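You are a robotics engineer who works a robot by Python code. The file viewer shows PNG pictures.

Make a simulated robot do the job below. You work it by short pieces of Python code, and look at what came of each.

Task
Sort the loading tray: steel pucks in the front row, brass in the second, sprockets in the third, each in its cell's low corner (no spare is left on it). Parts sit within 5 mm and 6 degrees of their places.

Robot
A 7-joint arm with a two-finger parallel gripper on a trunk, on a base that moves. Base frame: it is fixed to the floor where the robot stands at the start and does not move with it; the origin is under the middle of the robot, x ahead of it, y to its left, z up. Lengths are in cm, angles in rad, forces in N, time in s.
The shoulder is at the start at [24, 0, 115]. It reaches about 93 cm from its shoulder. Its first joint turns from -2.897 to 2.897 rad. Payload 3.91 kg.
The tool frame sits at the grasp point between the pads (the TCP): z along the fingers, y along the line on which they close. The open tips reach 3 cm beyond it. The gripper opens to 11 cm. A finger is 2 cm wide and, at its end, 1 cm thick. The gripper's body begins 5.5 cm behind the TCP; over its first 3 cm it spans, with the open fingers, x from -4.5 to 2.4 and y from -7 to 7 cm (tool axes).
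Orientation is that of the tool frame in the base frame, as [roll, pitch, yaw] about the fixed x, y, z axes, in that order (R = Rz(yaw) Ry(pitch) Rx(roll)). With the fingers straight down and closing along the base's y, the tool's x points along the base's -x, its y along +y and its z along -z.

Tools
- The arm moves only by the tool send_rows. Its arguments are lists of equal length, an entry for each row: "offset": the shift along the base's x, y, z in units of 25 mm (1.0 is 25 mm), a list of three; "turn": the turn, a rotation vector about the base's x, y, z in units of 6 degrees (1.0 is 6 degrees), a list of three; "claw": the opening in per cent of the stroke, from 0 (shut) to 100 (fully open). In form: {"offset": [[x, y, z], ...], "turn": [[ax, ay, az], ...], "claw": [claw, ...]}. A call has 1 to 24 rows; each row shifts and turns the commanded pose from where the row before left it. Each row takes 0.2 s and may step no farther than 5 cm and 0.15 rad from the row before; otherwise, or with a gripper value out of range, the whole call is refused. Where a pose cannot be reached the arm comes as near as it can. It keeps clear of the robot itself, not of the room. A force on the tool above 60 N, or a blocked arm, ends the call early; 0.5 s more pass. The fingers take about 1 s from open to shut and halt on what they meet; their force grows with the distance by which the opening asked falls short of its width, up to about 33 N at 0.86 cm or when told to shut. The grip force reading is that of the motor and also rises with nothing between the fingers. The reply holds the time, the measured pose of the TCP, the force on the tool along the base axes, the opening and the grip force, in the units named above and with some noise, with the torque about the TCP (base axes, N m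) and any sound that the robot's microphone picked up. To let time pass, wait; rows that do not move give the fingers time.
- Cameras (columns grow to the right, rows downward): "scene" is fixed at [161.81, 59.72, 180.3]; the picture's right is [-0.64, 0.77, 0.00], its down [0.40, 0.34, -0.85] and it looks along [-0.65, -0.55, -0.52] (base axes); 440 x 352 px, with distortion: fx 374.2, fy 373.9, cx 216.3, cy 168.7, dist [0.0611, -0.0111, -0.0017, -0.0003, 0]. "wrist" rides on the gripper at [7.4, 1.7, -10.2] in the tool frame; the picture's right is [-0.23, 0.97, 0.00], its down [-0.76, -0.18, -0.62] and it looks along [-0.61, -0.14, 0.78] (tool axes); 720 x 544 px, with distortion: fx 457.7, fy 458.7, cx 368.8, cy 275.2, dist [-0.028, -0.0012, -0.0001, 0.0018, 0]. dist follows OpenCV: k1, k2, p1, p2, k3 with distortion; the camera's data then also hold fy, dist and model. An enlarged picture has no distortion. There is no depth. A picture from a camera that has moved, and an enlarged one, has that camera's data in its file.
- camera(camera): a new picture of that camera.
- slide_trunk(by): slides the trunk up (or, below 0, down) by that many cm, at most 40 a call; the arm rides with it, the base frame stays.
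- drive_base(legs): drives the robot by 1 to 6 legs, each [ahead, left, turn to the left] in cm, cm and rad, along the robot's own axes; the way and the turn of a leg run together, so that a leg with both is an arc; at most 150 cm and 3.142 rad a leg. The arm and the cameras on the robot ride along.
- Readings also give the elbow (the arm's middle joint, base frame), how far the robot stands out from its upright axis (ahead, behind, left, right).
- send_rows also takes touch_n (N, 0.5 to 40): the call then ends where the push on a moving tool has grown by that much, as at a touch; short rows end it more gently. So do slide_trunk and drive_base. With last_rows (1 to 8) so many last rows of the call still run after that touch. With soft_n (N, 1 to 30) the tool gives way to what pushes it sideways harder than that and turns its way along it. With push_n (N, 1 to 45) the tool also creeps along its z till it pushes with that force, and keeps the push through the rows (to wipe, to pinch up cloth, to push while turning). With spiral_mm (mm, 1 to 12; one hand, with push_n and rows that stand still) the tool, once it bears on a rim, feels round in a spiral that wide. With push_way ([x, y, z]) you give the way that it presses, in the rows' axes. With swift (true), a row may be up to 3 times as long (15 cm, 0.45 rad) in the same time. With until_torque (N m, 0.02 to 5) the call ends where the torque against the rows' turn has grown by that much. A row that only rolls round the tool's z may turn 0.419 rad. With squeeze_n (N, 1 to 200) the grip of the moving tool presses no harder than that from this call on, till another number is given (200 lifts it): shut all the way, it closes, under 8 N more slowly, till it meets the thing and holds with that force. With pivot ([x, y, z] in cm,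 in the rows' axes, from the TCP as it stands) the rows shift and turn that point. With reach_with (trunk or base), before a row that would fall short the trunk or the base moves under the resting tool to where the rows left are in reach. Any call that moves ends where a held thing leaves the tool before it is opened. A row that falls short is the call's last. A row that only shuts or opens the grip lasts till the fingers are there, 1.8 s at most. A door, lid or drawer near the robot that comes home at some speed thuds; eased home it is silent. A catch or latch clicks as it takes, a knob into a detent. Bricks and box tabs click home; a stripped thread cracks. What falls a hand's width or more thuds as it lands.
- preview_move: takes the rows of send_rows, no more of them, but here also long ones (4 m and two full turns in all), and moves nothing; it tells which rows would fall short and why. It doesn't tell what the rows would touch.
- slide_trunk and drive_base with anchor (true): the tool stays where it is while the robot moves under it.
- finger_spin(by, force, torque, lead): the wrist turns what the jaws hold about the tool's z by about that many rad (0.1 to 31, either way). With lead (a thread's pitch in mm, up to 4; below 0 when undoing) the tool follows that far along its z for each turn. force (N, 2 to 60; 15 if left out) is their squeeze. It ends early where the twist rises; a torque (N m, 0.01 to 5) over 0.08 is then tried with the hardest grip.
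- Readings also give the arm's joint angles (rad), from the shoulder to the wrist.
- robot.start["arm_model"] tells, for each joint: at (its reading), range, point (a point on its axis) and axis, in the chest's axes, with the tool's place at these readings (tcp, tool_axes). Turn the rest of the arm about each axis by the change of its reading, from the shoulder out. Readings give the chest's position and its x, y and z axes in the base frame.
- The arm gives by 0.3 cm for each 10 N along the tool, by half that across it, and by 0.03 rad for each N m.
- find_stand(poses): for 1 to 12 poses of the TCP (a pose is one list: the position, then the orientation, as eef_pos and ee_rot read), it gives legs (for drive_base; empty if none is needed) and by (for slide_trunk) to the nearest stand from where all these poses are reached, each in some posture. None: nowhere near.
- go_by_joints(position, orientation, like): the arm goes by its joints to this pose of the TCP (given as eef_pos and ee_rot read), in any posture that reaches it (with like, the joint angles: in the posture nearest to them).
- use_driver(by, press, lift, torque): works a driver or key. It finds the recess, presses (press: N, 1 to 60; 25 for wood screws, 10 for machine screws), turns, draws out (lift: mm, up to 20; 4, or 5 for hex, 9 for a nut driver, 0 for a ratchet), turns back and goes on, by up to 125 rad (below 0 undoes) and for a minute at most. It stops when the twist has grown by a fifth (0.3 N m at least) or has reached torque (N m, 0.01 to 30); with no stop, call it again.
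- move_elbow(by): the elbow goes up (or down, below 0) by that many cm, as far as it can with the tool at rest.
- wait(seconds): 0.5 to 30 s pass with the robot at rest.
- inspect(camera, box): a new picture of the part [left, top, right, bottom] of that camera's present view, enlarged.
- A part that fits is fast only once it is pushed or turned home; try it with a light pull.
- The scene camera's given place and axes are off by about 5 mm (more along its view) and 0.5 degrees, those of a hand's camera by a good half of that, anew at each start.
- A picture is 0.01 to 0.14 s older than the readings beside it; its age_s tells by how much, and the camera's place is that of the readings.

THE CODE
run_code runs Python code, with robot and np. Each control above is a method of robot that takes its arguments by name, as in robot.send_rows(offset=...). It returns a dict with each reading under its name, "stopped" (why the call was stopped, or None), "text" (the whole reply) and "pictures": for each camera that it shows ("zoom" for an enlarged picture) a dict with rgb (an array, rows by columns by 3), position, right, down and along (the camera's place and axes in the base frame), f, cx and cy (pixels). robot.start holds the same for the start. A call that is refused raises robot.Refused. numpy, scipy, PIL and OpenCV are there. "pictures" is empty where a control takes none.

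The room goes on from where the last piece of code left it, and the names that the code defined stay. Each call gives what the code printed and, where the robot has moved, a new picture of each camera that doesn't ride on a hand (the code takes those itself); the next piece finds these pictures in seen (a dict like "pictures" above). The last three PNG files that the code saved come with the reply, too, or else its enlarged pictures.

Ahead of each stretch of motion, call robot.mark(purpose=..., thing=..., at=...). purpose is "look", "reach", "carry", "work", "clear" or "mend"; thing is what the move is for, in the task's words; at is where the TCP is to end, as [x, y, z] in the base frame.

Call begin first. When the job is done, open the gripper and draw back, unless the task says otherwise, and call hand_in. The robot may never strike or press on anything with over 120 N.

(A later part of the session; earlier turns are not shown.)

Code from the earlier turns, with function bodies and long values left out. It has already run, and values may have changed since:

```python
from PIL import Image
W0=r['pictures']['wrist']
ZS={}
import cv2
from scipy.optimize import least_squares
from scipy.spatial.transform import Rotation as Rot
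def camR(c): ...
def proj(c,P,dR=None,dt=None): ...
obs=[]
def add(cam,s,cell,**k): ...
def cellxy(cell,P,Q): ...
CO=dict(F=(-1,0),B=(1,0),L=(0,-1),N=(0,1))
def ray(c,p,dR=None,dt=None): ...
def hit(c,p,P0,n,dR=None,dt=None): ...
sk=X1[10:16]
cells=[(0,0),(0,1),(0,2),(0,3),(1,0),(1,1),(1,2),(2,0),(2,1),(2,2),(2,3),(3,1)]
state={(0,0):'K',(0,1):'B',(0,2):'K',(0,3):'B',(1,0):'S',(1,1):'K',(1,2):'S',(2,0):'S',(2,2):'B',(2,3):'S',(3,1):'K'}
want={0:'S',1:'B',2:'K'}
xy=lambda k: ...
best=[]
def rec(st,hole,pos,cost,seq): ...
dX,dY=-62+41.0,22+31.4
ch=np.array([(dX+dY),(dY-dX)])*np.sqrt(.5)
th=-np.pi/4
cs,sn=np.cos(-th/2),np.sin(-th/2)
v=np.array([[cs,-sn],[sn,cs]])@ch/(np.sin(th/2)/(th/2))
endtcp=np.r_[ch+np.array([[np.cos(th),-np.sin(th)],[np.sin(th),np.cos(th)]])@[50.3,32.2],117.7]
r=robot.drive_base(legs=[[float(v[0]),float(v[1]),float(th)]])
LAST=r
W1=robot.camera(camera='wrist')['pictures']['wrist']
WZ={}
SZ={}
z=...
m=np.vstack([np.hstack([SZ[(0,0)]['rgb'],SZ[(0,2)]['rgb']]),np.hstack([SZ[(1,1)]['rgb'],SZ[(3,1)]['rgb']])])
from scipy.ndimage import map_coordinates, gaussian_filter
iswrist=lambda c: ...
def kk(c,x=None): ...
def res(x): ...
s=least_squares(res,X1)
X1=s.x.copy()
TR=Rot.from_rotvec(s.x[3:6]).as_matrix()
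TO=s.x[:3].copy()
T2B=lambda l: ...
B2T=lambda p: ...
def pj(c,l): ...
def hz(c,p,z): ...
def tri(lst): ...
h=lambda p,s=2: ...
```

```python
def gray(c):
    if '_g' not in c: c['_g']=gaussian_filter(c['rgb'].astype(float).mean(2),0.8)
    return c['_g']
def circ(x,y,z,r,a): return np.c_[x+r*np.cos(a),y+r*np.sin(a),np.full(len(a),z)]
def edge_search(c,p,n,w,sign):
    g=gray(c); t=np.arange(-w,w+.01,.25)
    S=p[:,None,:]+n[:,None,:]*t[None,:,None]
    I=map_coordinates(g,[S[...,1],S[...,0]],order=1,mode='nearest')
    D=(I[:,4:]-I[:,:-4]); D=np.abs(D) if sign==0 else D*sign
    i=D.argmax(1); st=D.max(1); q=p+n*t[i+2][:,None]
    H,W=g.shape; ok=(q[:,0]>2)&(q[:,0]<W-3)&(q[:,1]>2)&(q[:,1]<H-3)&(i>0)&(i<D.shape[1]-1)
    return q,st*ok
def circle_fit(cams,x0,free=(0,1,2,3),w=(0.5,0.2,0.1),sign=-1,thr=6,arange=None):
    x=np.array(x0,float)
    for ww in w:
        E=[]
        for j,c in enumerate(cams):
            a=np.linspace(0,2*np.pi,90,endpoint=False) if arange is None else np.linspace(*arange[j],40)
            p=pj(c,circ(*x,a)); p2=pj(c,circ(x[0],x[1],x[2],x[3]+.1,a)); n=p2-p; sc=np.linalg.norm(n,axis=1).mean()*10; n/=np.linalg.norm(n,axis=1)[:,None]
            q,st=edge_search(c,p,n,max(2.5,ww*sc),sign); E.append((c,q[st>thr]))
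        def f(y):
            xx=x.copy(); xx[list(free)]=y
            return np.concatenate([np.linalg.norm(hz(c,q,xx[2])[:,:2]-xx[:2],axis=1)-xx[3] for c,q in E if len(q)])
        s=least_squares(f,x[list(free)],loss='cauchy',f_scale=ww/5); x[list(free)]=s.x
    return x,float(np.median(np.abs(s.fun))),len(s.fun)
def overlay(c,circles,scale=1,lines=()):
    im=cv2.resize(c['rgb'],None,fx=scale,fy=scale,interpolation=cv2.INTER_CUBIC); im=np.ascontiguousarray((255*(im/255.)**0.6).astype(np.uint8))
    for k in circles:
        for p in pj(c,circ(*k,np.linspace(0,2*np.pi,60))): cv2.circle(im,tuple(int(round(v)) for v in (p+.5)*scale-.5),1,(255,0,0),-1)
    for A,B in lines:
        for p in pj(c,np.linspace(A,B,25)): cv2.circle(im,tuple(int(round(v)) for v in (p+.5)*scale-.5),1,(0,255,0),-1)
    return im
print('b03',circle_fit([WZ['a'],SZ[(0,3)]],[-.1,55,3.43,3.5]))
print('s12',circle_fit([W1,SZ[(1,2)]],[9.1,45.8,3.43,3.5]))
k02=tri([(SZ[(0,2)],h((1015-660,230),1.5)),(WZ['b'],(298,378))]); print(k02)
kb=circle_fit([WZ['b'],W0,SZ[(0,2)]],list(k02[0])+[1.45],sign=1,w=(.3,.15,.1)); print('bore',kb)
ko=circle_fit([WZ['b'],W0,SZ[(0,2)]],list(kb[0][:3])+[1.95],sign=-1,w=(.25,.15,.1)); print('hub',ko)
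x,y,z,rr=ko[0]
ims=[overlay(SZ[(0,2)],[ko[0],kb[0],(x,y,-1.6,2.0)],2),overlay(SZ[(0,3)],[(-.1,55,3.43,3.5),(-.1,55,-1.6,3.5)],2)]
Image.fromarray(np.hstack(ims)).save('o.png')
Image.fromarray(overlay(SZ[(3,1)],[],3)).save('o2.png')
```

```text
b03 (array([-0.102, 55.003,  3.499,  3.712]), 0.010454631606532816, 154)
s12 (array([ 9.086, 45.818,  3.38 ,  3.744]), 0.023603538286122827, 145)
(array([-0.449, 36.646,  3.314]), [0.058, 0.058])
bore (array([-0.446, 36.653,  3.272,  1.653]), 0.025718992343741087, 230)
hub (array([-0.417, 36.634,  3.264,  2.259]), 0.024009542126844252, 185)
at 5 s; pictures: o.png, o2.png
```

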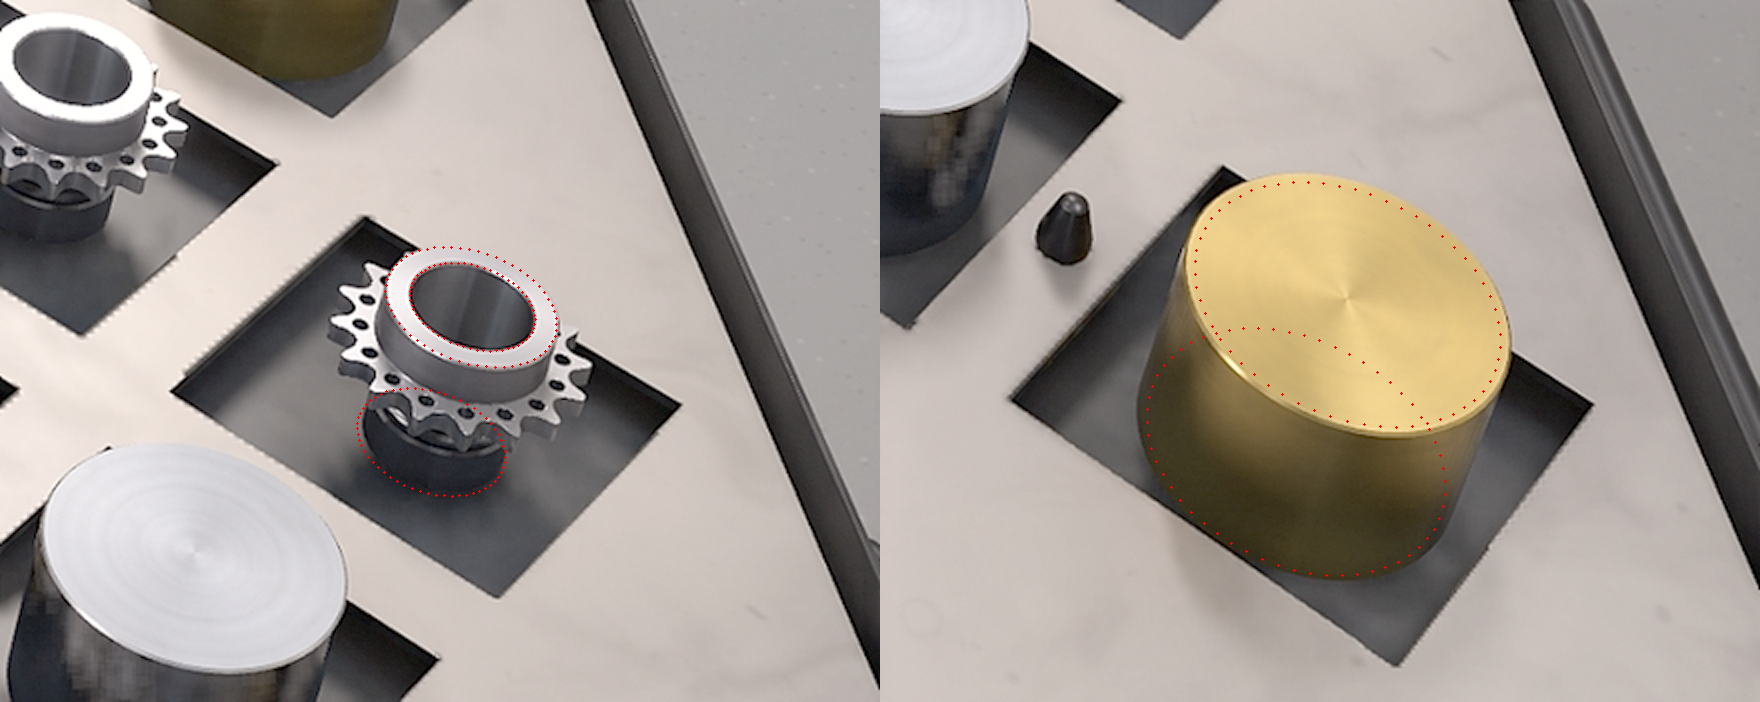

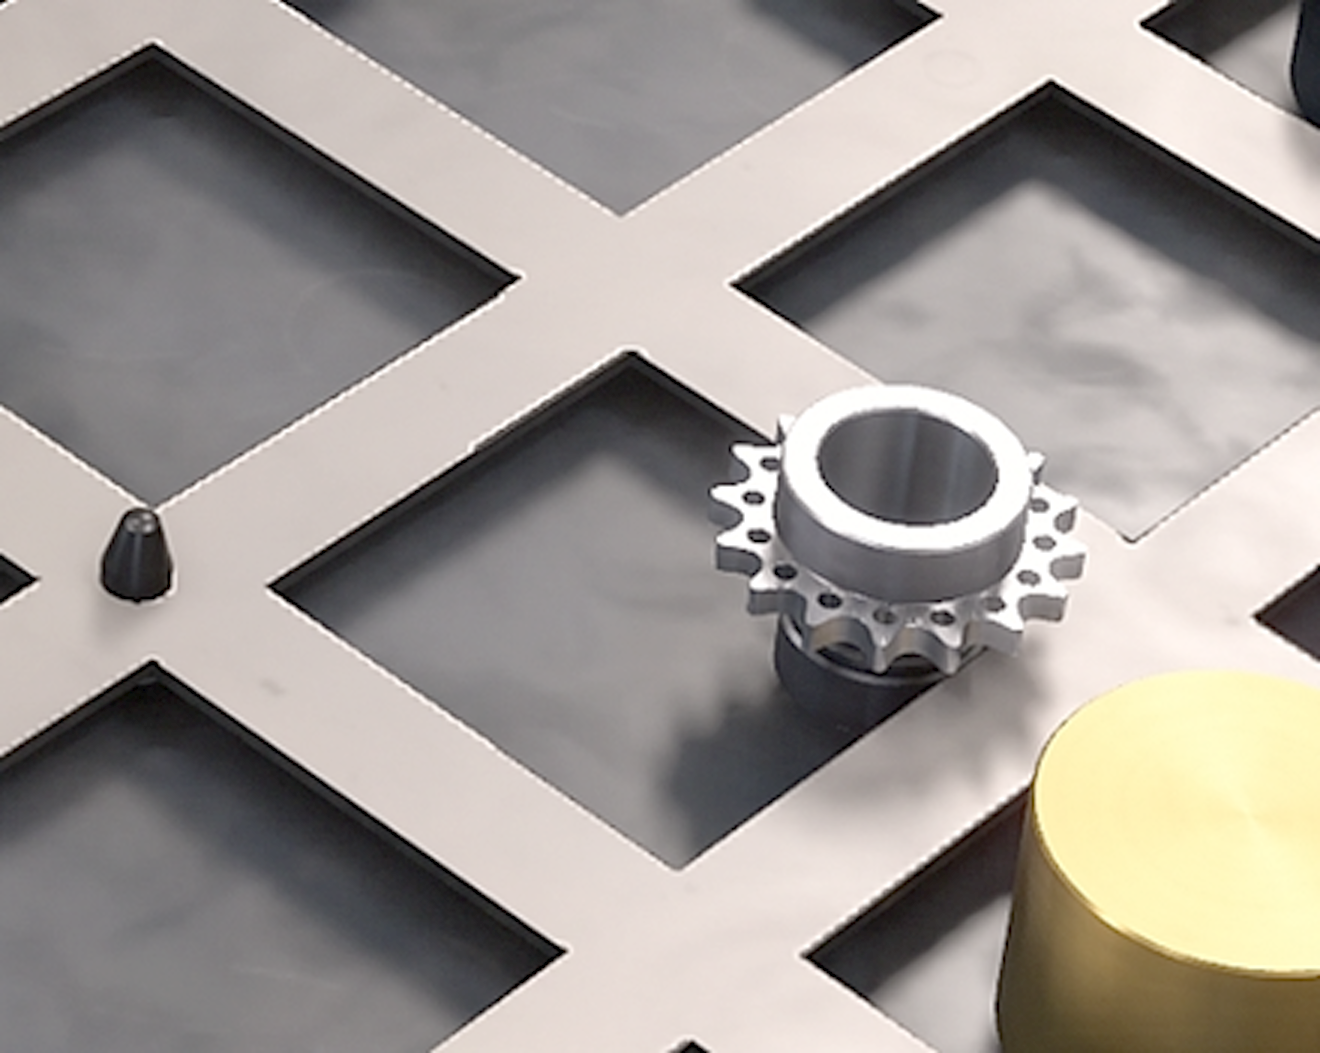

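```python
cc=lambda k: cellxy(k,X1[6],X1[7])
POS={}
for k,p in {(0,0):(383,240),(0,2):(1015-660,230),(1,1):(353,756-526.5),(3,1):(1113-660,760-526.5)}.items():
    g=hz(SZ[k],h(p,1.5),3.27)[0]
    f=circle_fit([SZ[k]],list(g)+[1.65],free=(0,1,3),sign=1,w=(.3,.15,.1)); POS[k]=f[0][:2]; print(k,'K',f[0][:3]-cc(k),f[0][3],f[1:])
for k,v in state.items():
    if v!='K':
        f=circle_fit([SZ[k]],list(cc(k)[:2])+[3.43,3.73],free=(0,1),sign=0,w=(.3,.15,.1)); POS[k]=f[0][:2]; print(k,v,f[0][:3]-cc(k),f[1:])
tips=[(288,208),(351,221),(404,252),(447,300),(468,353),(464,404),(441,445),(399,473),(231,221),(189,254),(167,300)]
x,y=POS[(0,2)]
tips2=[(330,318),(338,363),(340,282),(368,263),(591,366),(583,397),(556,421),(513,436),(578,336)]
for z in (1.6,1.8,2.0,2.2,2.4):
    print(z,np.linalg.norm(hz(WZ['b'],tips,z)[:,:2]-[x,y],axis=1),np.linalg.norm(hz(SZ[(0,2)],h(tips2),z)[:,:2]-[x,y],axis=1))
ims=[]
for k in [(0,0),(0,2),(1,1)]:
    x,y=POS[k]; c=SZ[k]; im=overlay(c,[(x,y,-1.5,1.9)],4); p=pj(c,[x,y,.8])[0]*4
    ims.append(im[int(p[1])-280:int(p[1])+280,int(p[0])-280:int(p[0])+280])
Image.fromarray(np.hstack(ims)).save('o.png')
```

```text
(0, 0) K [-1.55   0.271  3.27 ] 1.6493766352489647 (0.018265540153181825, 90)
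(0, 2) K [-0.443 -0.028  3.27 ] 1.6647269348784244 (0.014356057202660866, 90)
(1, 1) K [-0.494  0.004  3.27 ] 1.6635842327741996 (0.015616728885453734, 90)
(3, 1) K [-4.262 -0.016  3.27 ] 1.6632692549284571 (0.014241050396751054, 90)
(0, 1) B [ 0.057 -0.038  3.43 ] (0.029881497899300502, 72)
(0, 3) B [-0.143 -0.083  3.43 ] (0.012513301040415925, 63)
(1, 0) S [-0.133 -0.042  3.43 ] (0.05255442630634022, 85)
(1, 2) S [-0.04   0.054  3.43 ] (0.014036442099472968, 68)
(2, 0) S [-0.101  0.007  3.43 ] (0.053304941882967416, 88)
(2, 2) B [-0.222 -0.095  3.43 ] (0.02147572227268757, 68)
(2, 3) S [-0.099  0.022  3.43 ] (0.014873922360009395, 69)
1.6 [3.329 3.25  3.22  3.259 3.35  3.414 3.52  3.621 3.382 3.478 3.626] [3.438 3.442 3.686 3.756 3.593 3.387 3.173 3.107 3.617]
1.8 [3.402 3.351 3.329 3.354 3.412 3.431 3.489 3.542 3.411 3.457 3.556] [3.458 3.57  3.605 3.604 3.513 3.394 3.272 3.287 3.47 ]
2.0 [3.477 3.453 3.438 3.45  3.477 3.452 3.462 3.466 3.445 3.44  3.49 ] [3.494 3.708 3.539 3.463 3.447 3.417 3.385 3.474 3.333]
2.2 [3.554 3.555 3.547 3.547 3.545 3.478 3.44  3.394 3.482 3.428 3.428] [3.546 3.855 3.488 3.333 3.397 3.455 3.509 3.666 3.21 ]
2.4 [3.633 3.658 3.657 3.645 3.615 3.508 3.423 3.327 3.523 3.421 3.37 ] [3.612 4.01  3.453 3.216 3.364 3.51  3.643 3.862 3.099]
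at 5 s; pictures: o.png
```

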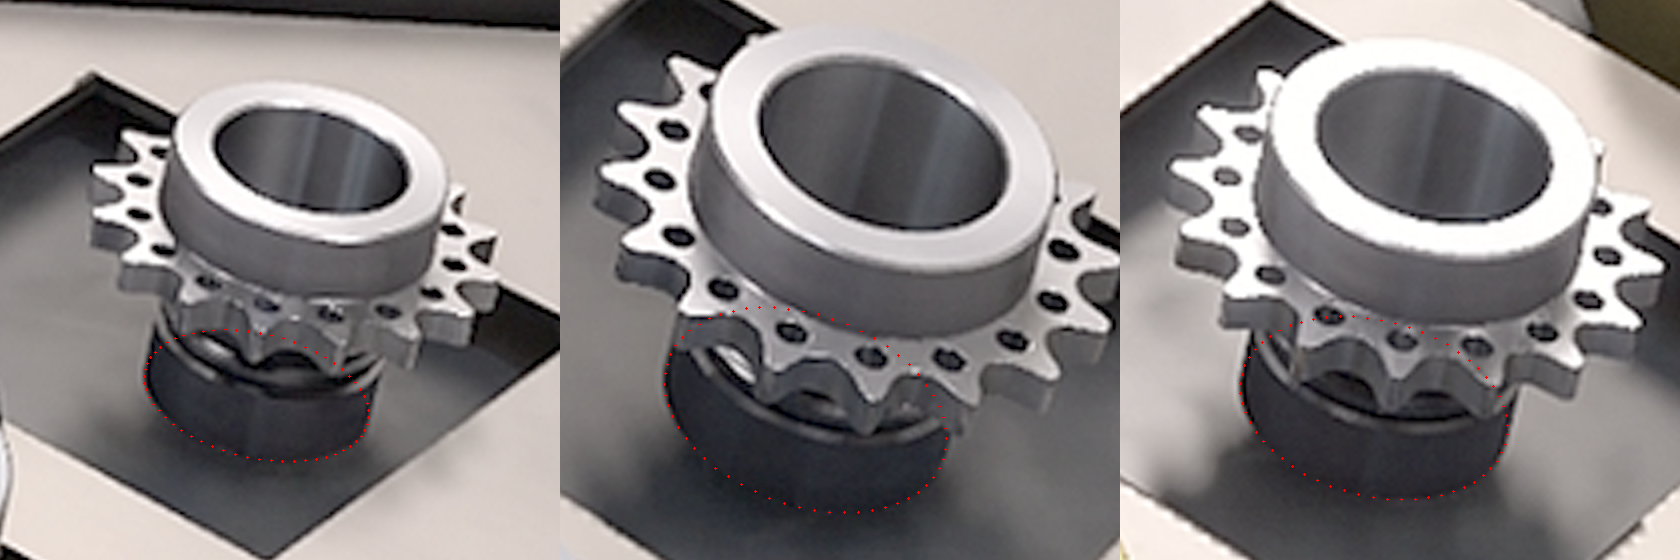

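```python
def toolpose(r): return np.array(r['eef_pos'],float),Rot.from_euler('xyz',r['ee_rot']).as_matrix()
p,R=toolpose(LAST)
ims=[]
for b in ([130,190,290,310],[490,120,650,240]):
    rr=robot.inspect(camera='wrist',box=b); z=rr['pictures']['zoom']; im=np.ascontiguousarray((255*(z['rgb']/255.)**0.6).astype(np.uint8))
    print({k:z[k] for k in('f','cx','cy')})
    for sy in(-1,1):
        L=np.array([[1,sy*5.49,-2],[1,sy*5.49,3],[-1,sy*5.49,3],[-1,sy*5.49,-2]])
        q=proj(z,p+L@R.T); cv2.polylines(im,[np.round(q).astype(np.int32)],False,(255,0,0),1)
        L=np.array([[1,sy*5.49,3],[1,sy*6.49,3],[1,sy*6.49,1]])
        q=proj(z,p+L@R.T); cv2.polylines(im,[np.round(q).astype(np.int32)],False,(0,255,0),1)
    ims.append(im); WZ['f%d'%len(ims)]=z
Image.fromarray(np.hstack(ims)).save('o.png')
print(rr.keys()); print(rr['text'])
print((W1['position']-p)@R, camR(W1)@R)
```

```text
{'f': 2026.0, 'cx': 1069.3, 'cy': 385.6}
{'f': 2021.7, 'cx': -535.6, 'cy': 696.9}
dict_keys(['stopped', 'text', '4.42 times; it has an f, cx and cy of its own', 'pictures'])
4.42 times; it has an f, cx and cy of its own
[  7.133   1.859 -10.351] [[-0.226  0.974 -0.   ]
 [-0.762 -0.177 -0.623]
 [-0.607 -0.141  0.782]]
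at 5 s; pictures: o.png
```

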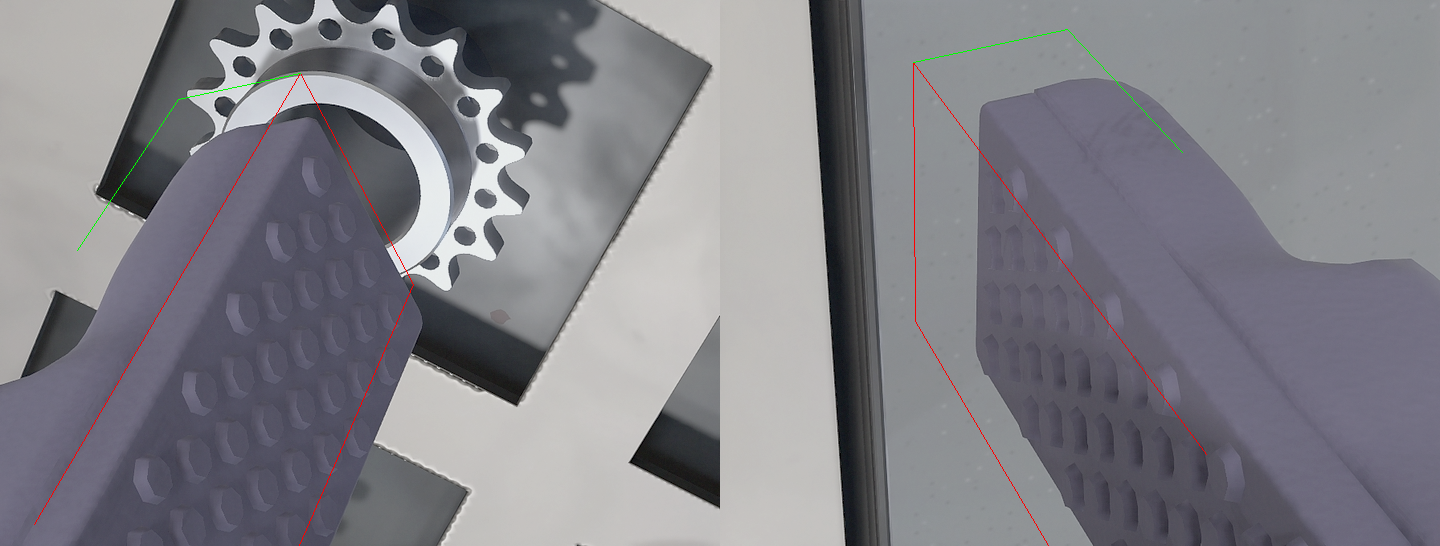

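```python
am=robot.start['arm_model']
Rt0=np.array(am['tool_axes']).T
RCT=camR(W0)@Rt0     # camera axes in the tool frame (rows)
CT=np.array([7.37,1.73,-10.24])
def tool_from_cam(c):
    R=camR(c).T@RCT; U,S,Vt=np.linalg.svd(R); R=U@Vt
    return np.array(c['position'])-R@CT,R
p,R=tool_from_cam(W1); print(p,Rot.from_matrix(R).as_euler('xyz'))
fobs=[(WZ['f1'],[1,-5.49,3],(312,110)),(WZ['f1'],[-1,-5.49,3],(425,324)),(WZ['f2'],[1,5.49,3],(261,100)),(WZ['f2'],[-1,5.49,3],(256,360))]
def fres(k):
    out=[]
    for c,l,q in fobs:
        p,R=tool_from_cam(c); out+=list(proj(c,p+R@np.array(l),k[:3],k[3:])[0]-q)
    return np.array(out)
print(fres(np.zeros(6)))
s=least_squares(lambda t:fres(np.r_[0,0,0,t]),[0,0,0]); print(s.x,s.x@RCT,s.fun)
s=least_squares(lambda k:np.r_[fres(k)/4,k[:3]/.0035,k[3:]/.25],np.zeros(6)); print(s.x,s.x[3:]@RCT,s.fun)
s=least_squares(lambda x:np.r_[res(x),fres(x[16:22])/5],X1); print(s.x, Rot.from_rotvec(s.x[3:6]).as_euler('ZYX',degrees=True),fres(s.x[16:22]))
print(np.sqrt(np.diag(np.linalg.inv(s.jac.T@s.jac))))
X2=s.x.copy()
```

```text
[ 81.341  39.524 117.676] [-3.14  -0.001  2.359]
[ 14.634  -5.852  12.609 -11.685 -42.726  -5.837 -37.281 -10.196]
[-0.078 -0.146  0.503] [-0.176 -0.121  0.484] [-0.011  4.667  2.574  4.591 -2.079 -6.372 -0.047 -1.763]
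[-0.     0.001 -0.004 -0.083 -0.147  0.491] [-0.168 -0.124  0.475] [ 0.091  0.313  0.514  0.378 -0.403 -0.854 -0.152  0.218 -0.103  0.239 -1.07  -0.331 -0.586  1.963]
[51.23  -7.018 90.072 -0.045 -0.115 -0.785 18.281  9.119  7.063  7.075 -0.005  0.009 -0.    -0.375  0.197  0.306  0.    -0.003 -0.001 -0.032 -0.14
  0.468] [-45.037  -6.916   0.15 ] [ 2.911  4.495  5.087  3.84  -3.376 -5.013 -0.839 -0.801]
[0.076 0.068 0.169 0.003 0.003 0.002 0.031 0.017 0.015 0.017 0.002 0.002 0.003 0.294 0.296 0.185 0.002 0.002 0.002 0.038 0.041 0.046]
at 5 s; pictures: none, as the robot has not moved
```

```python
def setX(x):
    global X1,TR,TO,RT
    X1=x.copy(); TR=Rot.from_rotvec(x[3:6]).as_matrix(); TO=x[:3].copy(); RT=TR@np.diag([-1,1,-1.])
OFF={k:POS[k]-cc(k)[:2] for k in POS}
setX(X2)
def wrist():
    return robot.camera(camera='wrist')['pictures']['wrist']
def now():
    return tool_from_cam(wrist())
def bez(P,n=200):
    P=np.array(P,float); t=np.linspace(0,1,n)[:,None,None]; Q=np.repeat(P[None],n,0)
    while Q.shape[1]>1: Q=Q[:,:-1]*(1-t)+Q[:,1:]*t
    return Q[:,0]
def rows(path,R0,R1,c0,c1,vmax=4.2,nmin=3,cwin=(0,1)):
    s=np.r_[0,np.cumsum(np.linalg.norm(np.diff(path,axis=0),axis=1))]; L=s[-1]
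    for n in range(nmin,25):
        t=(np.arange(n)+.5)/n; w=np.minimum(1,np.minimum(t,1-t)/0.33); w=np.sin(w*np.pi/2); w/=w.sum()
        if w.max()*L<=vmax: break
    u=np.r_[0,np.cumsum(w)]
    Q=np.stack([np.interp(u*L,s,path[:,i]) for i in range(3)],1)
    rv=Rot.from_matrix(R1@R0.T).as_rotvec()
    cu=np.clip((u[1:]-cwin[0])/(cwin[1]-cwin[0]),0,1)
    return dict(offset=(np.diff(Q,axis=0)/2.5).tolist(),turn=(w[:,None]*rv/np.radians(6)).tolist(),claw=[float(v) for v in c0+(c1-c0)*cu])
def rep(r,tag=''):
    global LAST,WC
    LAST=r; WC=r['pictures'].get('wrist') or wrist(); p,R=tool_from_cam(WC)
    print(tag,'t',r['t'],'stop',r['stopped'],'| tcp',B2T(p),'rot',np.degrees(Rot.from_matrix(R@RT.T).as_rotvec()@TR),'F',np.array(r['ft_force'])@TR,'T',np.array(r['ft_torque'])@TR,'gap',r['finger_gap'],'gf',r['grasp_force'])
    return p,R
p,R=now(); k=(0,0)
goal=T2B(np.r_[cc(k)[:2]+OFF[k],9.3])
rw=rows(bez([p,goal+TR[:,2]*8,goal]),R,RT,100,57,vmax=4.6,cwin=(.2,.8))
pv=robot.preview_move(**rw); print(pv['text'],len(rw['claw']))
```

```text
every row is in reach 17
at 5 s; pictures: scene
```

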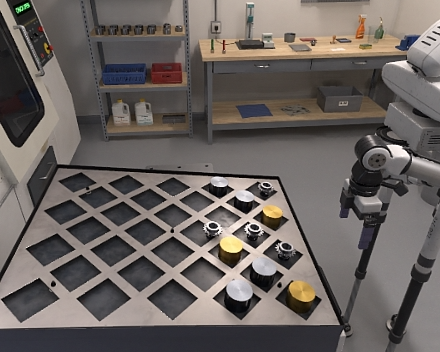

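```python
fl=lambda v:[float(t) for t in v]
robot.mark(purpose='reach',thing='sprocket',at=fl(T2B(np.r_[cc(k)[:2]+OFF[k],5.2])))
r=robot.send_rows(**rw); print(r['text']); print(r['pictures'].keys()); rep(r); print(B2T(goal))
CMD=goal.copy()
W2=WC
def cell_lines(k):
    C=[cc(k)+np.array([CO[n][0]*X1[8],CO[n][1]*X1[9],0]) for n in 'FNBL']; return [(C[i],C[(i+1)%4]) for i in range(4)]
x,y=cc(k)[:2]+OFF[k]
Image.fromarray(overlay(W2,[(x,y,3.27,1.65),(x,y,3.27,2.25)],2,cell_lines(k)+cell_lines((1,0)))).save('o.png')
```

```text
t: 8.8
eef_pos: [49.32, -4.84, 99.02]
ee_rot: [3.135, 0.114, 2.353]
ft_force: [-0.7, -0.3, 0.1]
ft_torque: [0.01, -0.01, 0.01]
finger_gap: 6.18
grasp_force: 0.0
joint angles: [-0.511, 1.81, 1.571, 2.178, -1.653, -1.452, -1.662]
elbow: [72.34, 22.6, 123.7]
joints allow a turn about the tool's z of: [4.538, -1.396]
trunk travel left (down, up): [-66.5, 1.7]
robot x, y, heading: [22.58, 52.23, -0.788]
stands out: [64.1, 34.0, 34.0, 34.0]
chest position: [32.63, 42.46, 115.11]
chest axes: [[0.7084, -0.7058, 0.0], [0.7058, 0.7084, -0.0001], [0.0, 0.0001, 1.0]]
dict_keys([])
 t 8.8 stop None | tcp [-1.618  0.193  9.071] rot [ 0.199  0.395 -0.223] F [-0.268 -0.707  0.135] T [0.015 0.    0.008] gap 6.18 gf 0.0
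[-1.55   0.271  9.3  ]
at 9 s; pictures: scene, o.png
```

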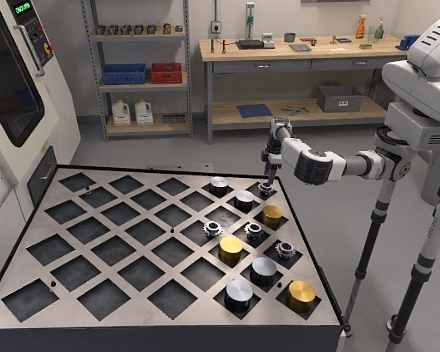

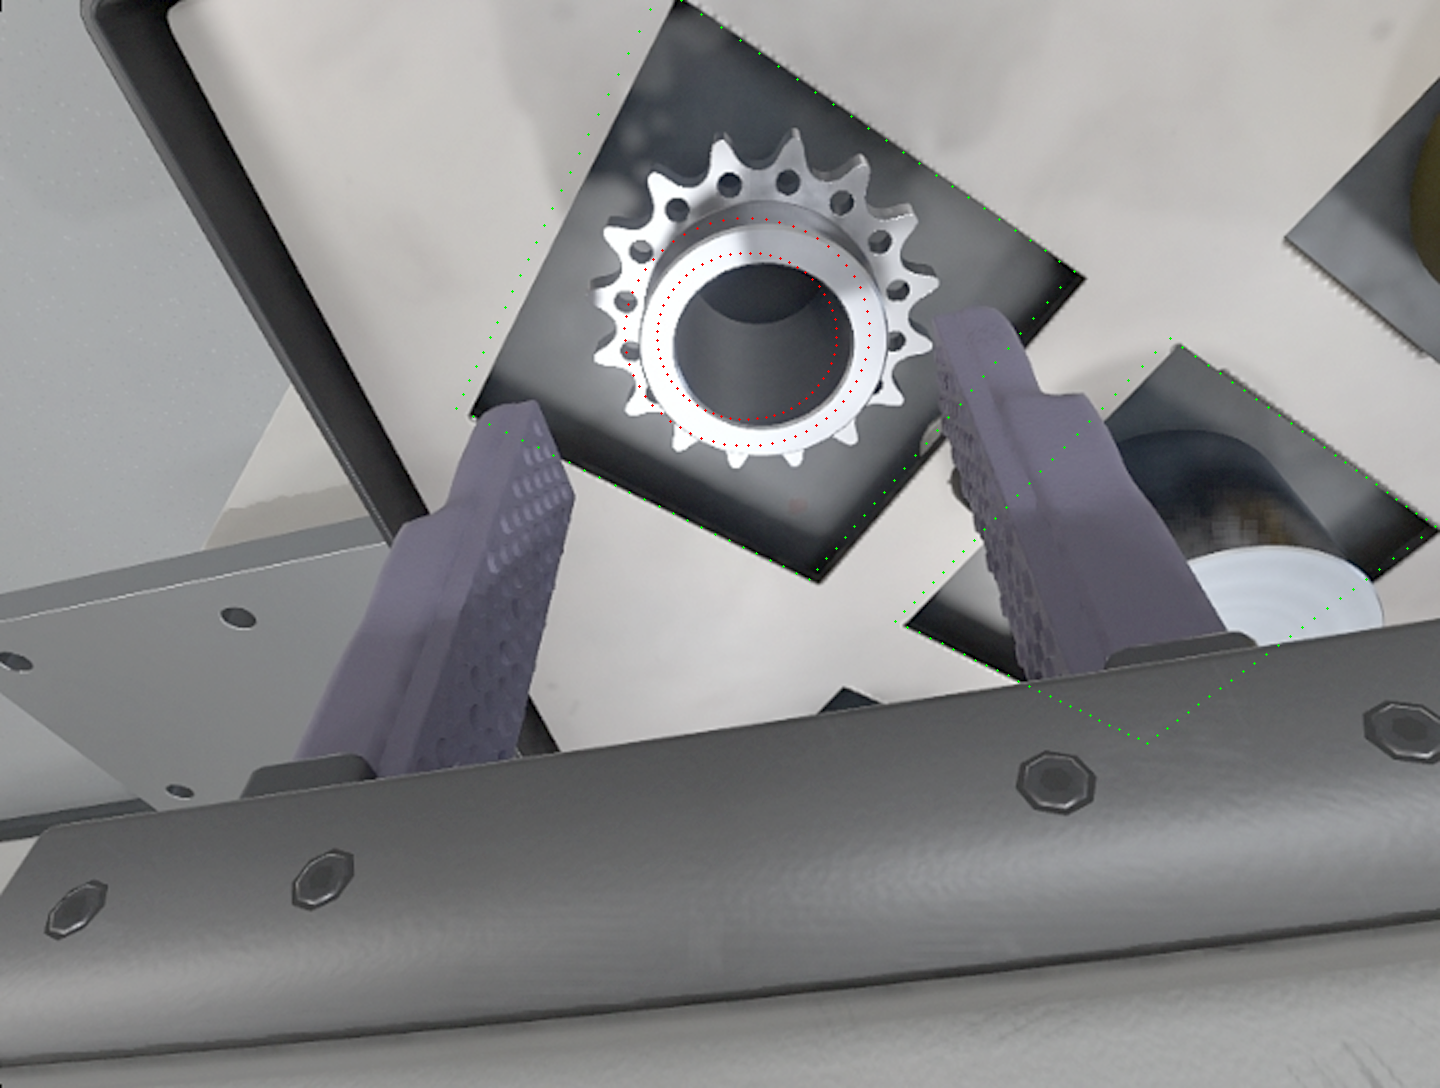

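```python
allcells=[(r_,c_) for r_ in range(6) for c_ in range(4-r_%2)]
def moved(c,d):
    # camera shifted by d[:3] and turned by d[3:] about the TCP (tray axes)
    p,R=tool_from_cam(c); dR=Rot.from_rotvec(TR@d[3:]).as_matrix(); gray(c); c2=dict(c)
    c2['position']=p+TR@d[:3]+dR@(np.array(c['position'])-p)
    for n in('right','down','along'): c2[n]=dR@np.array(c[n])
    return c2
def locate(c,d0=None,show=False):
    d=np.zeros(6) if d0 is None else d0.copy()
    for ww in(0.6,0.25,0.12):
        c2=moved(c,d); Q=[];A_=[];N_=[];SC=[]
        for k in allcells:
            for A,B in cell_lines(k):
                L=np.linspace(A,B,34)[2:-2]; n=(A+B)/2-cc(k); n/=np.linalg.norm(n)
                qc=(T2B(L)-c2['position'])@camR(c2).T; L=L[(qc[:,2]>3)&(np.abs(qc[:,0])<.85*qc[:,2])&(np.abs(qc[:,1])<.65*qc[:,2])]
                if len(L)==0: continue
                p=pj(c2,L); nn=pj(c2,L+n*.1)-p; sc=np.linalg.norm(nn,axis=1)*10; nn/=np.linalg.norm(nn,axis=1)[:,None]
                q,st=edge_search(c2,p,nn,max(2.5,ww*sc.mean()),1)
                o=q+nn*4; Io=map_coordinates(gray(c),[o[:,1],o[:,0]],order=1,mode='nearest')
                ok=(st>14)&(Io>110)&(q[:,1]<412-q[:,0]*.15)
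                Q+=list(q[ok]); A_+=[A]*ok.sum(); N_+=[n]*ok.sum(); SC+=list(sc[ok])
        Q,A_,N_,SC=map(np.array,(Q,A_,N_,SC))
        f=lambda y: np.r_[((hz(moved(c,y),Q,0)-A_)*N_).sum(1)*SC,y[3:]/.006]
        s=least_squares(f,d,loss='cauchy',f_scale=max(.7,ww*5),x_scale=[1,1,1,.02,.02,.02]); d=s.x
    if show: print(' locate',d[:3],np.degrees(d[3:]),'n',len(Q),'med',round(float(np.median(np.abs(s.fun))),2))
    return d,moved(c,d)
for i in range(3):
    c=wrist(); print(c['position'],c['along']); d,c2=locate(c,show=True); p2,R2=tool_from_cam(c2); print('  true tcp',B2T(p2),np.degrees(Rot.from_matrix(R2@RT.T).as_rotvec()@TR))
    print('  ',circle_fit([c2],[x,y,3.27,1.66],free=(0,1,3),sign=1,w=(.3,.15,.1)))
print(circle_fit([c2,SZ[k]],[x,y,3.27,1.66],sign=1,w=(.3,.15,.1)))
Image.fromarray(overlay(c2,[(x,y,3.27,1.65),(x,y,3.27,2.25),(x,y,2.0,3.46)],2,cell_lines(k)+cell_lines((1,0)))).save('o.png')
```

```text
[ 44.65   2.21 108.23] [ 0.39  -0.588 -0.709]
 locate [-0.144 -0.353 -0.113] [ 0.551  0.141 -0.059] n 176 med 0.26
  true tcp [-1.763 -0.16   8.958] [ 0.75   0.537 -0.281]
   (array([-1.496,  0.238,  3.27 ,  1.664]), 0.005220265089449949, 90)
[ 44.65   2.21 108.23] [ 0.39  -0.588 -0.709]
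 locate [-0.144 -0.354 -0.113] [ 0.557  0.143 -0.059] n 176 med 0.26
  true tcp [-1.763 -0.161  8.957] [ 0.756  0.538 -0.281]
   (array([-1.497,  0.238,  3.27 ,  1.664]), 0.004636275596057504, 90)
[ 44.65   2.21 108.23] [ 0.39  -0.588 -0.709]
 locate [-0.146 -0.354 -0.116] [ 0.557  0.13  -0.059] n 176 med 0.25
  true tcp [-1.764 -0.161  8.955] [ 0.755  0.526 -0.281]
   (array([-1.498,  0.238,  3.27 ,  1.664]), 0.004784802331819105, 90)
(array([-1.516,  0.248,  3.275,  1.66 ]), 0.0185245871173364, 180)
at 9 s; pictures: o.png
```

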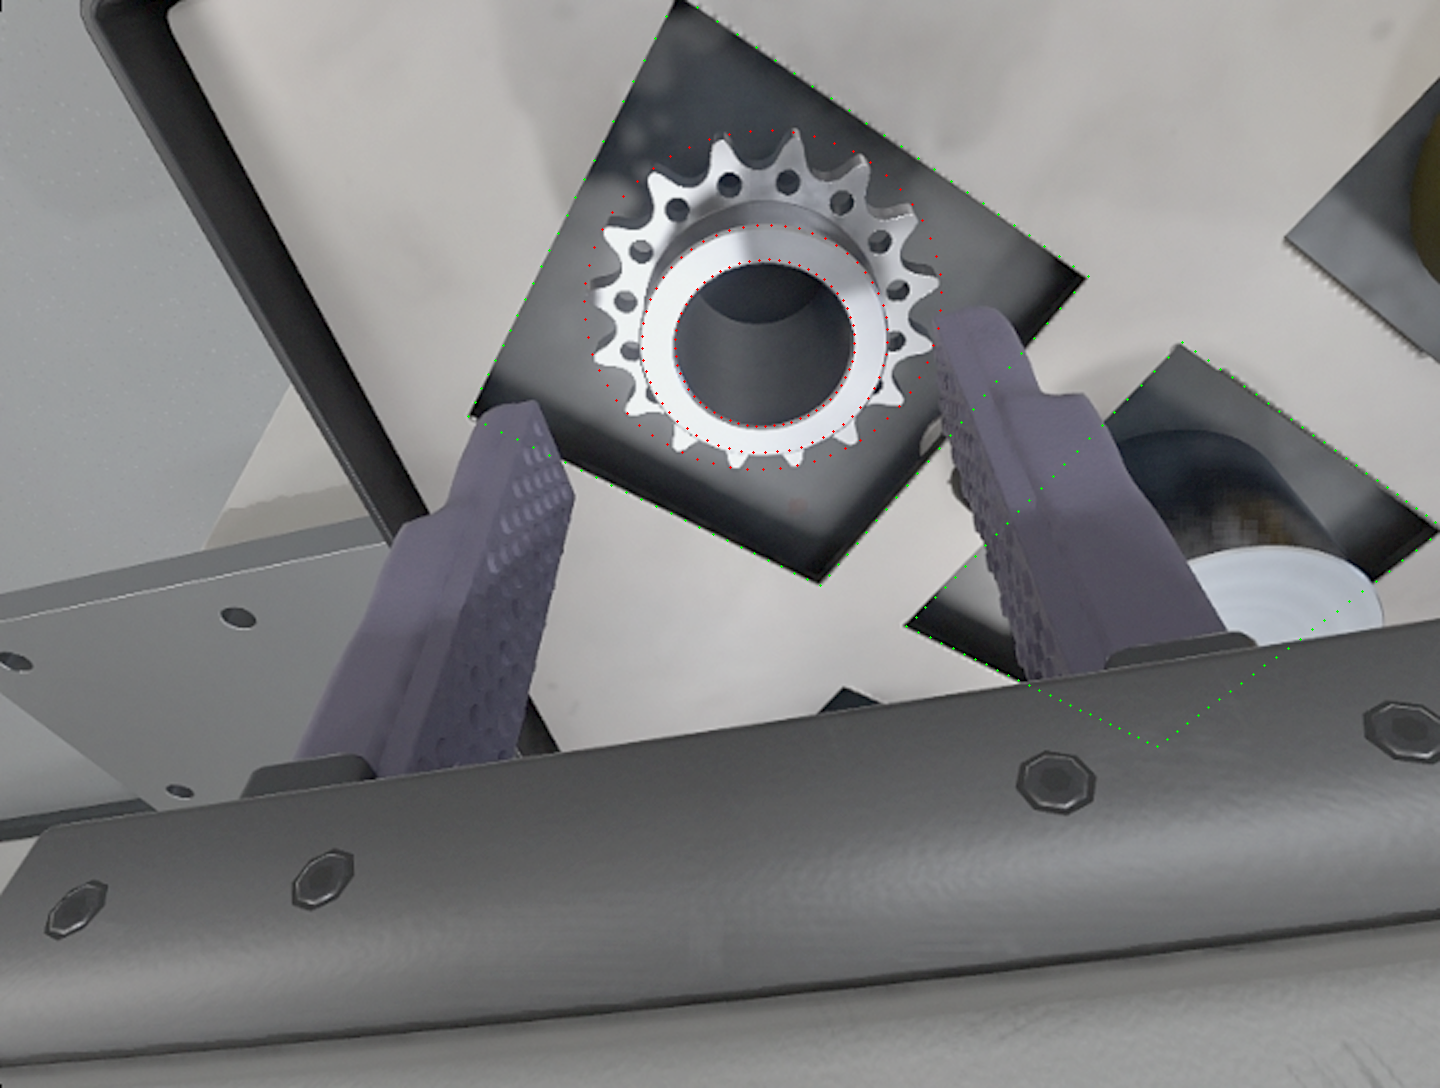

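```python
def truepose(c=None,d0=None,show=True):
    global DL,C2
    c=wrist() if c is None else c
    DL,C2=locate(c,d0,show=show); p,R=tool_from_cam(C2)
    if show: print(' true tcp',B2T(p),np.degrees(Rot.from_matrix(R@RT.T).as_rotvec()@TR))
    return p,R
def cat(*a): return {n:sum((x[n] for x in a),[]) for n in('offset','turn','claw')}
def still(claw,n=1): return dict(offset=[[0.,0.,0.]]*n,turn=[[0.,0.,0.]]*n,claw=[float(claw)]*n)
def part_rot(R,g=0.7): return Rot.from_rotvec(g*Rot.from_matrix(RT@R.T).as_rotvec()).as_matrix()@R
p,R=truepose()
goal=T2B([-1.5,0.24,5.25])
r=robot.send_rows(**cat(rows(bez([p,goal+TR[:,2]*2,goal]),R,part_rot(R),57,57,vmax=1.5),still(0,1)))
rep(r); print(r['text'])
p,R=truepose(WC,DL)
print(circle_fit([C2],[x,y,3.27,1.66],free=(0,1,2),sign=1,w=(.3,.15,.1)))
Image.fromarray(overlay(C2,[(-1.5,.24,3.27,1.66)],2,cell_lines(k))).save('o.png')
```

```text
locate [-0.144 -0.353 -0.112] [ 0.549  0.146 -0.059] n 176 med 0.25
 true tcp [-1.762 -0.16   8.959] [ 0.747  0.541 -0.28 ]
 t 11.3 stop None | tcp [-1.487  0.552  5.616] rot [-0.253 -0.227  0.079] F [-0.465  0.285  0.862] T [0.002 0.    0.02 ] gap 4.56 gf 33.1
t: 11.3
eef_pos: [50.06, -5.05, 95.34]
ee_rot: [-3.139, 0.123, 2.358]
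ft_force: [-0.2, 0.6, 0.8]
ft_torque: [0.0, 0.0, 0.02]
finger_gap: 4.56
grasp_force: 33.1
joint angles: [-0.517, 1.77, 1.653, 2.183, -1.562, -1.398, -1.669]
elbow: [72.77, 22.55, 121.74]
joints allow a turn about the tool's z of: [4.538, -1.222]
trunk travel left (down, up): [-66.5, 1.7]
robot x, y, heading: [22.58, 52.23, -0.788]
stands out: [64.2, 34.0, 34.0, 34.0]
chest position: [32.67, 42.31, 114.98]
chest axes: [[0.7084, -0.7058, 0.0], [0.7058, 0.7084, 0.0], [0.0, 0.0, 1.0]]
 locate [-0.105 -0.312 -0.436] [ 0.886 -0.579 -0.021] n 110 med 0.24
 true tcp [-1.592  0.24   5.18 ] [ 0.632 -0.806  0.055]
(array([-1.6  ,  0.242,  3.298,  1.66 ]), 0.004994416839918858, 88)
at 11 s; pictures: scene, o.png
```

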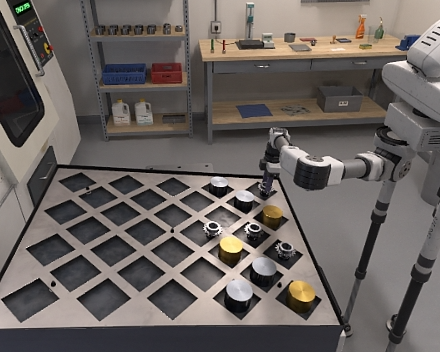

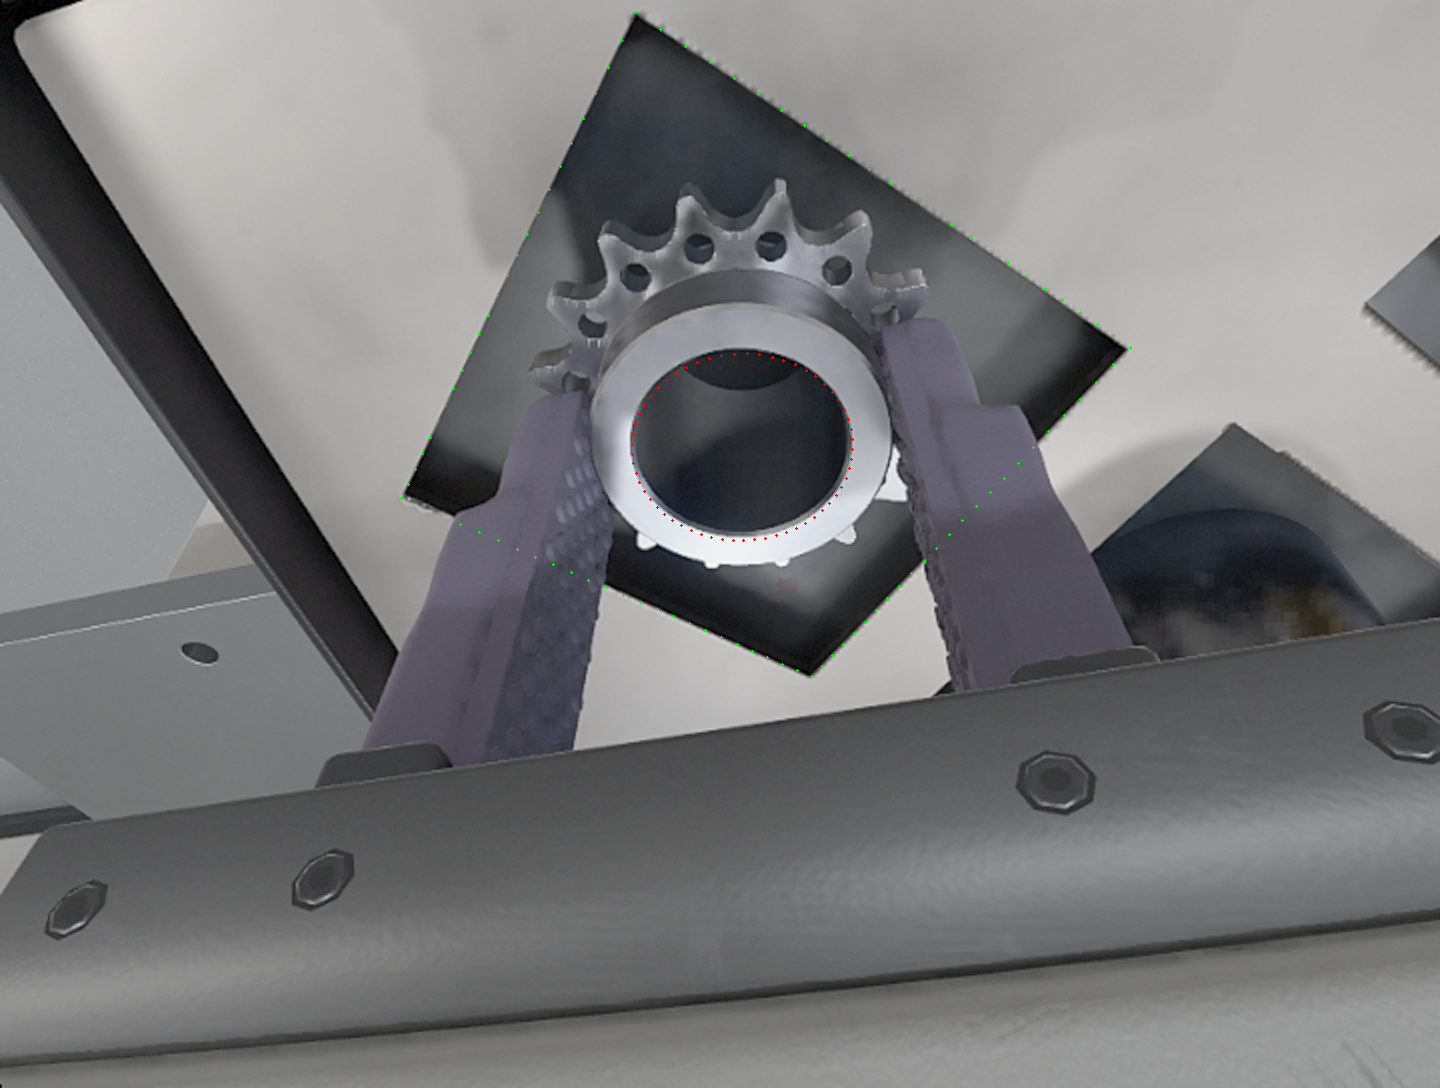

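```python
PARTS={k_:(v,cc(k_)[:2]+OFF[k_]) for k_,v in state.items()}
PINS=[np.array([4.56,4.57]),np.array([4.56,50.3])]
def arch(a,b,ztop,rad=4.5):
    # tray coords: up, over, down with rounded corners
    a=np.array(a,float); b=np.array(b,float); d=b-a; d[2]=0; L=np.linalg.norm(d); u=d/L; rr=min(rad,L/2)
    A=np.r_[a[:2],ztop]; B=np.r_[b[:2],ztop]; ez=np.array([0,0,1.])
    ra=min(rad,ztop-a[2]); rb=min(rad,ztop-b[2])
    return np.vstack([np.linspace(a,A-ez*ra,20),bez([A-ez*ra,A,A+u*rr],60),np.linspace(A+u*rr,B-u*rr,60),bez([B-u*rr,B,B-ez*rb],60),np.linspace(B-ez*rb,b,20)])
def clearance(path,drop,rad,skip=()):
    m=99
    obst=[(q,3.75,3.45) for k_,(v,q) in PARTS.items() if k_ not in skip]+[(q,.7,1.8) for q in PINS]
    for q,ro,zt in obst:
        dh=np.linalg.norm(path[:,:2]-q,axis=1)-ro-rad; dv=path[:,2]-drop-zt
        m=min(m,np.where((dh>0)&(dv>0),np.hypot(dh,dv),np.maximum(dh,dv)).min())
    return m
def held_sprocket(c2):
    p,R=tool_from_cam(c2); g=B2T(p+R@np.array([0,0,1.9]))
    f=circle_fit([c2],list(g)+[1.66],free=(0,1,2),sign=1,w=(.3,.15,.1)); l=(T2B(f[0][:3])-p)@R
    print(' part top',f[0][:3],'in tool',l,f[1:]); return f[0][:3]
src,dst=(0,0),(2,1)
a=B2T(p); b=cc(dst)+[-4.05,0,a[2]+3.2]
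path=arch(a,b,a[2]+7.5); print(clearance(path,a[2]+1.5,3.5,[src]))
robot.mark(purpose='carry',thing='sprocket',at=fl(T2B(cc(dst)+[-4.3,0,5.2])))
r=robot.send_rows(**rows(T2B(path),R,R,0,0,vmax=3.8)); rep(r); print(b)
p,R=truepose(WC); t=held_sprocket(C2)
Image.fromarray(overlay(C2,[(*t,1.66)],2,cell_lines(dst))).save('o.png')
```

```text
2.4280635807000617
 t 14.1 stop None | tcp [14.49  18.749  8.663] rot [-0.355 -0.183  0.104] F [-1.016  0.983 -2.498] T [-0.     0.014 -0.   ] gap 4.56 gf 33.2
[14.188 18.281  8.38 ]
 locate [-0.093 -0.234 -0.057] [-0.012  0.061  0.086] n 259 med 0.45
 true tcp [14.397 18.515  8.606] [-0.367 -0.123  0.19 ]
 part top [14.368 18.481  6.719] in tool [ 0.033 -0.021  1.887] (0.004497151423760171, 89)
at 14 s; pictures: scene, o.png
```

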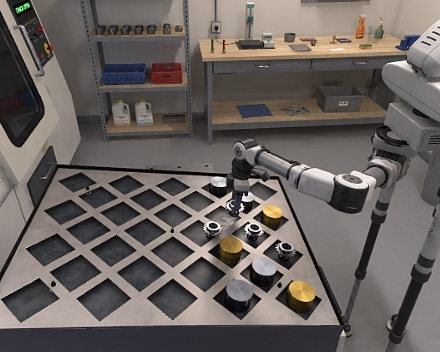

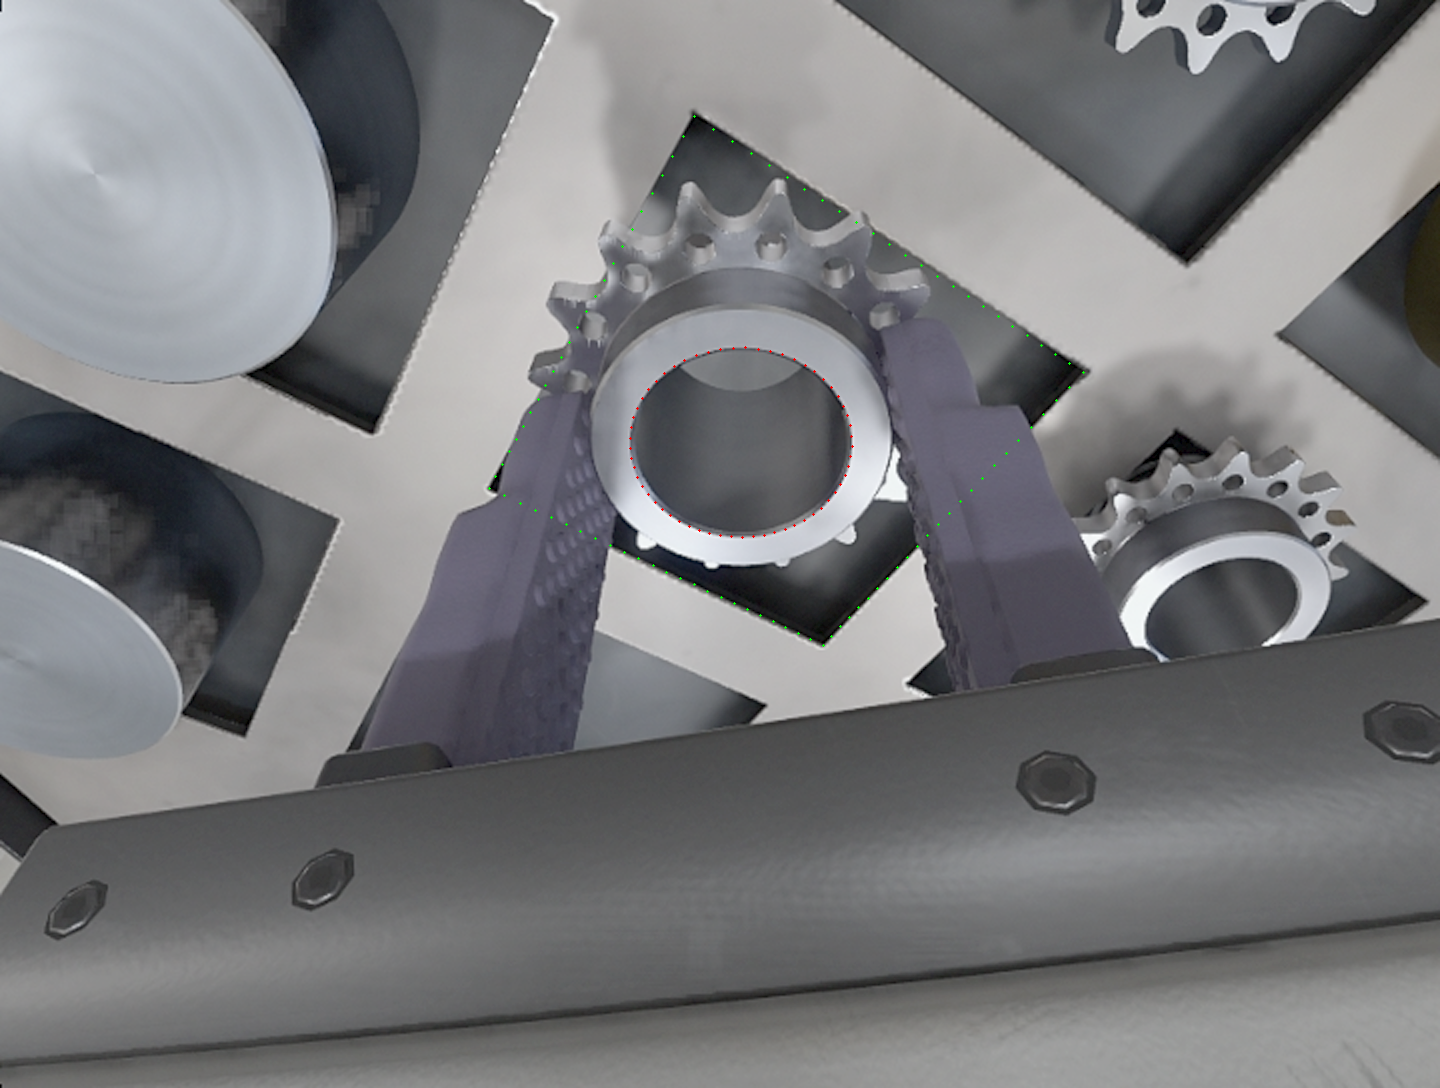

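```python
def lower(t,dst,xoff,zrest,touch,gapx=.28):
    g=cc(dst)+[xoff,0,zrest]
    path=np.vstack([bez([t,g+[gapx,0,2.6],g+[gapx,0,1.9]],60),np.linspace(g+[gapx,0,1.9],g+[gapx,0,1.1],20),bez([g+[gapx,0,1.1],g+[gapx,0,.7],g+[0,0,.3],g],60)])
    kw=dict(touch_n=touch) if touch else {}
    r=robot.send_rows(**rows(T2B(path),RT,RT,0,0,vmax=.75),**kw); rep(r); return r
r=lower(t,dst,-4.28,3.25,6); print(r['text'][-200:])
p,R=truepose(WC); t=held_sprocket(C2); print(t-cc(dst))
Image.fromarray(overlay(C2,[(*t,1.66)],2,cell_lines(dst))).save('o.png')
```

```text
t 16.6 stop stopped in row 7: the force on the tool changed by as much as was asked; the commanded pose now lies on the row's line, as far along as the tool got | tcp [14.038 18.52   5.508] rot [-0.35  -0.133  0.192] F [ 0.27   0.912 -3.057] T [ 0.005  0.021 -0.021] gap 4.56 gf 32.6
01], [0.7058, 0.7084, 0.0], [0.0001, -0.0001, 1.0]]
stopped in row 7: the force on the tool changed by as much as was asked; the commanded pose now lies on the row's line, as far along as the tool got
 locate [-0.135 -0.232 -0.146] [-0.096  0.105  0.022] n 129 med 0.32
 true tcp [13.903 18.288  5.362] [-0.446 -0.027  0.214]
 part top [13.886 18.247  3.457] in tool [ 0.018 -0.025  1.906] (0.004244093341673416, 87)
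[-4.352 -0.034  3.457]
at 17 s; pictures: scene, o.png
```

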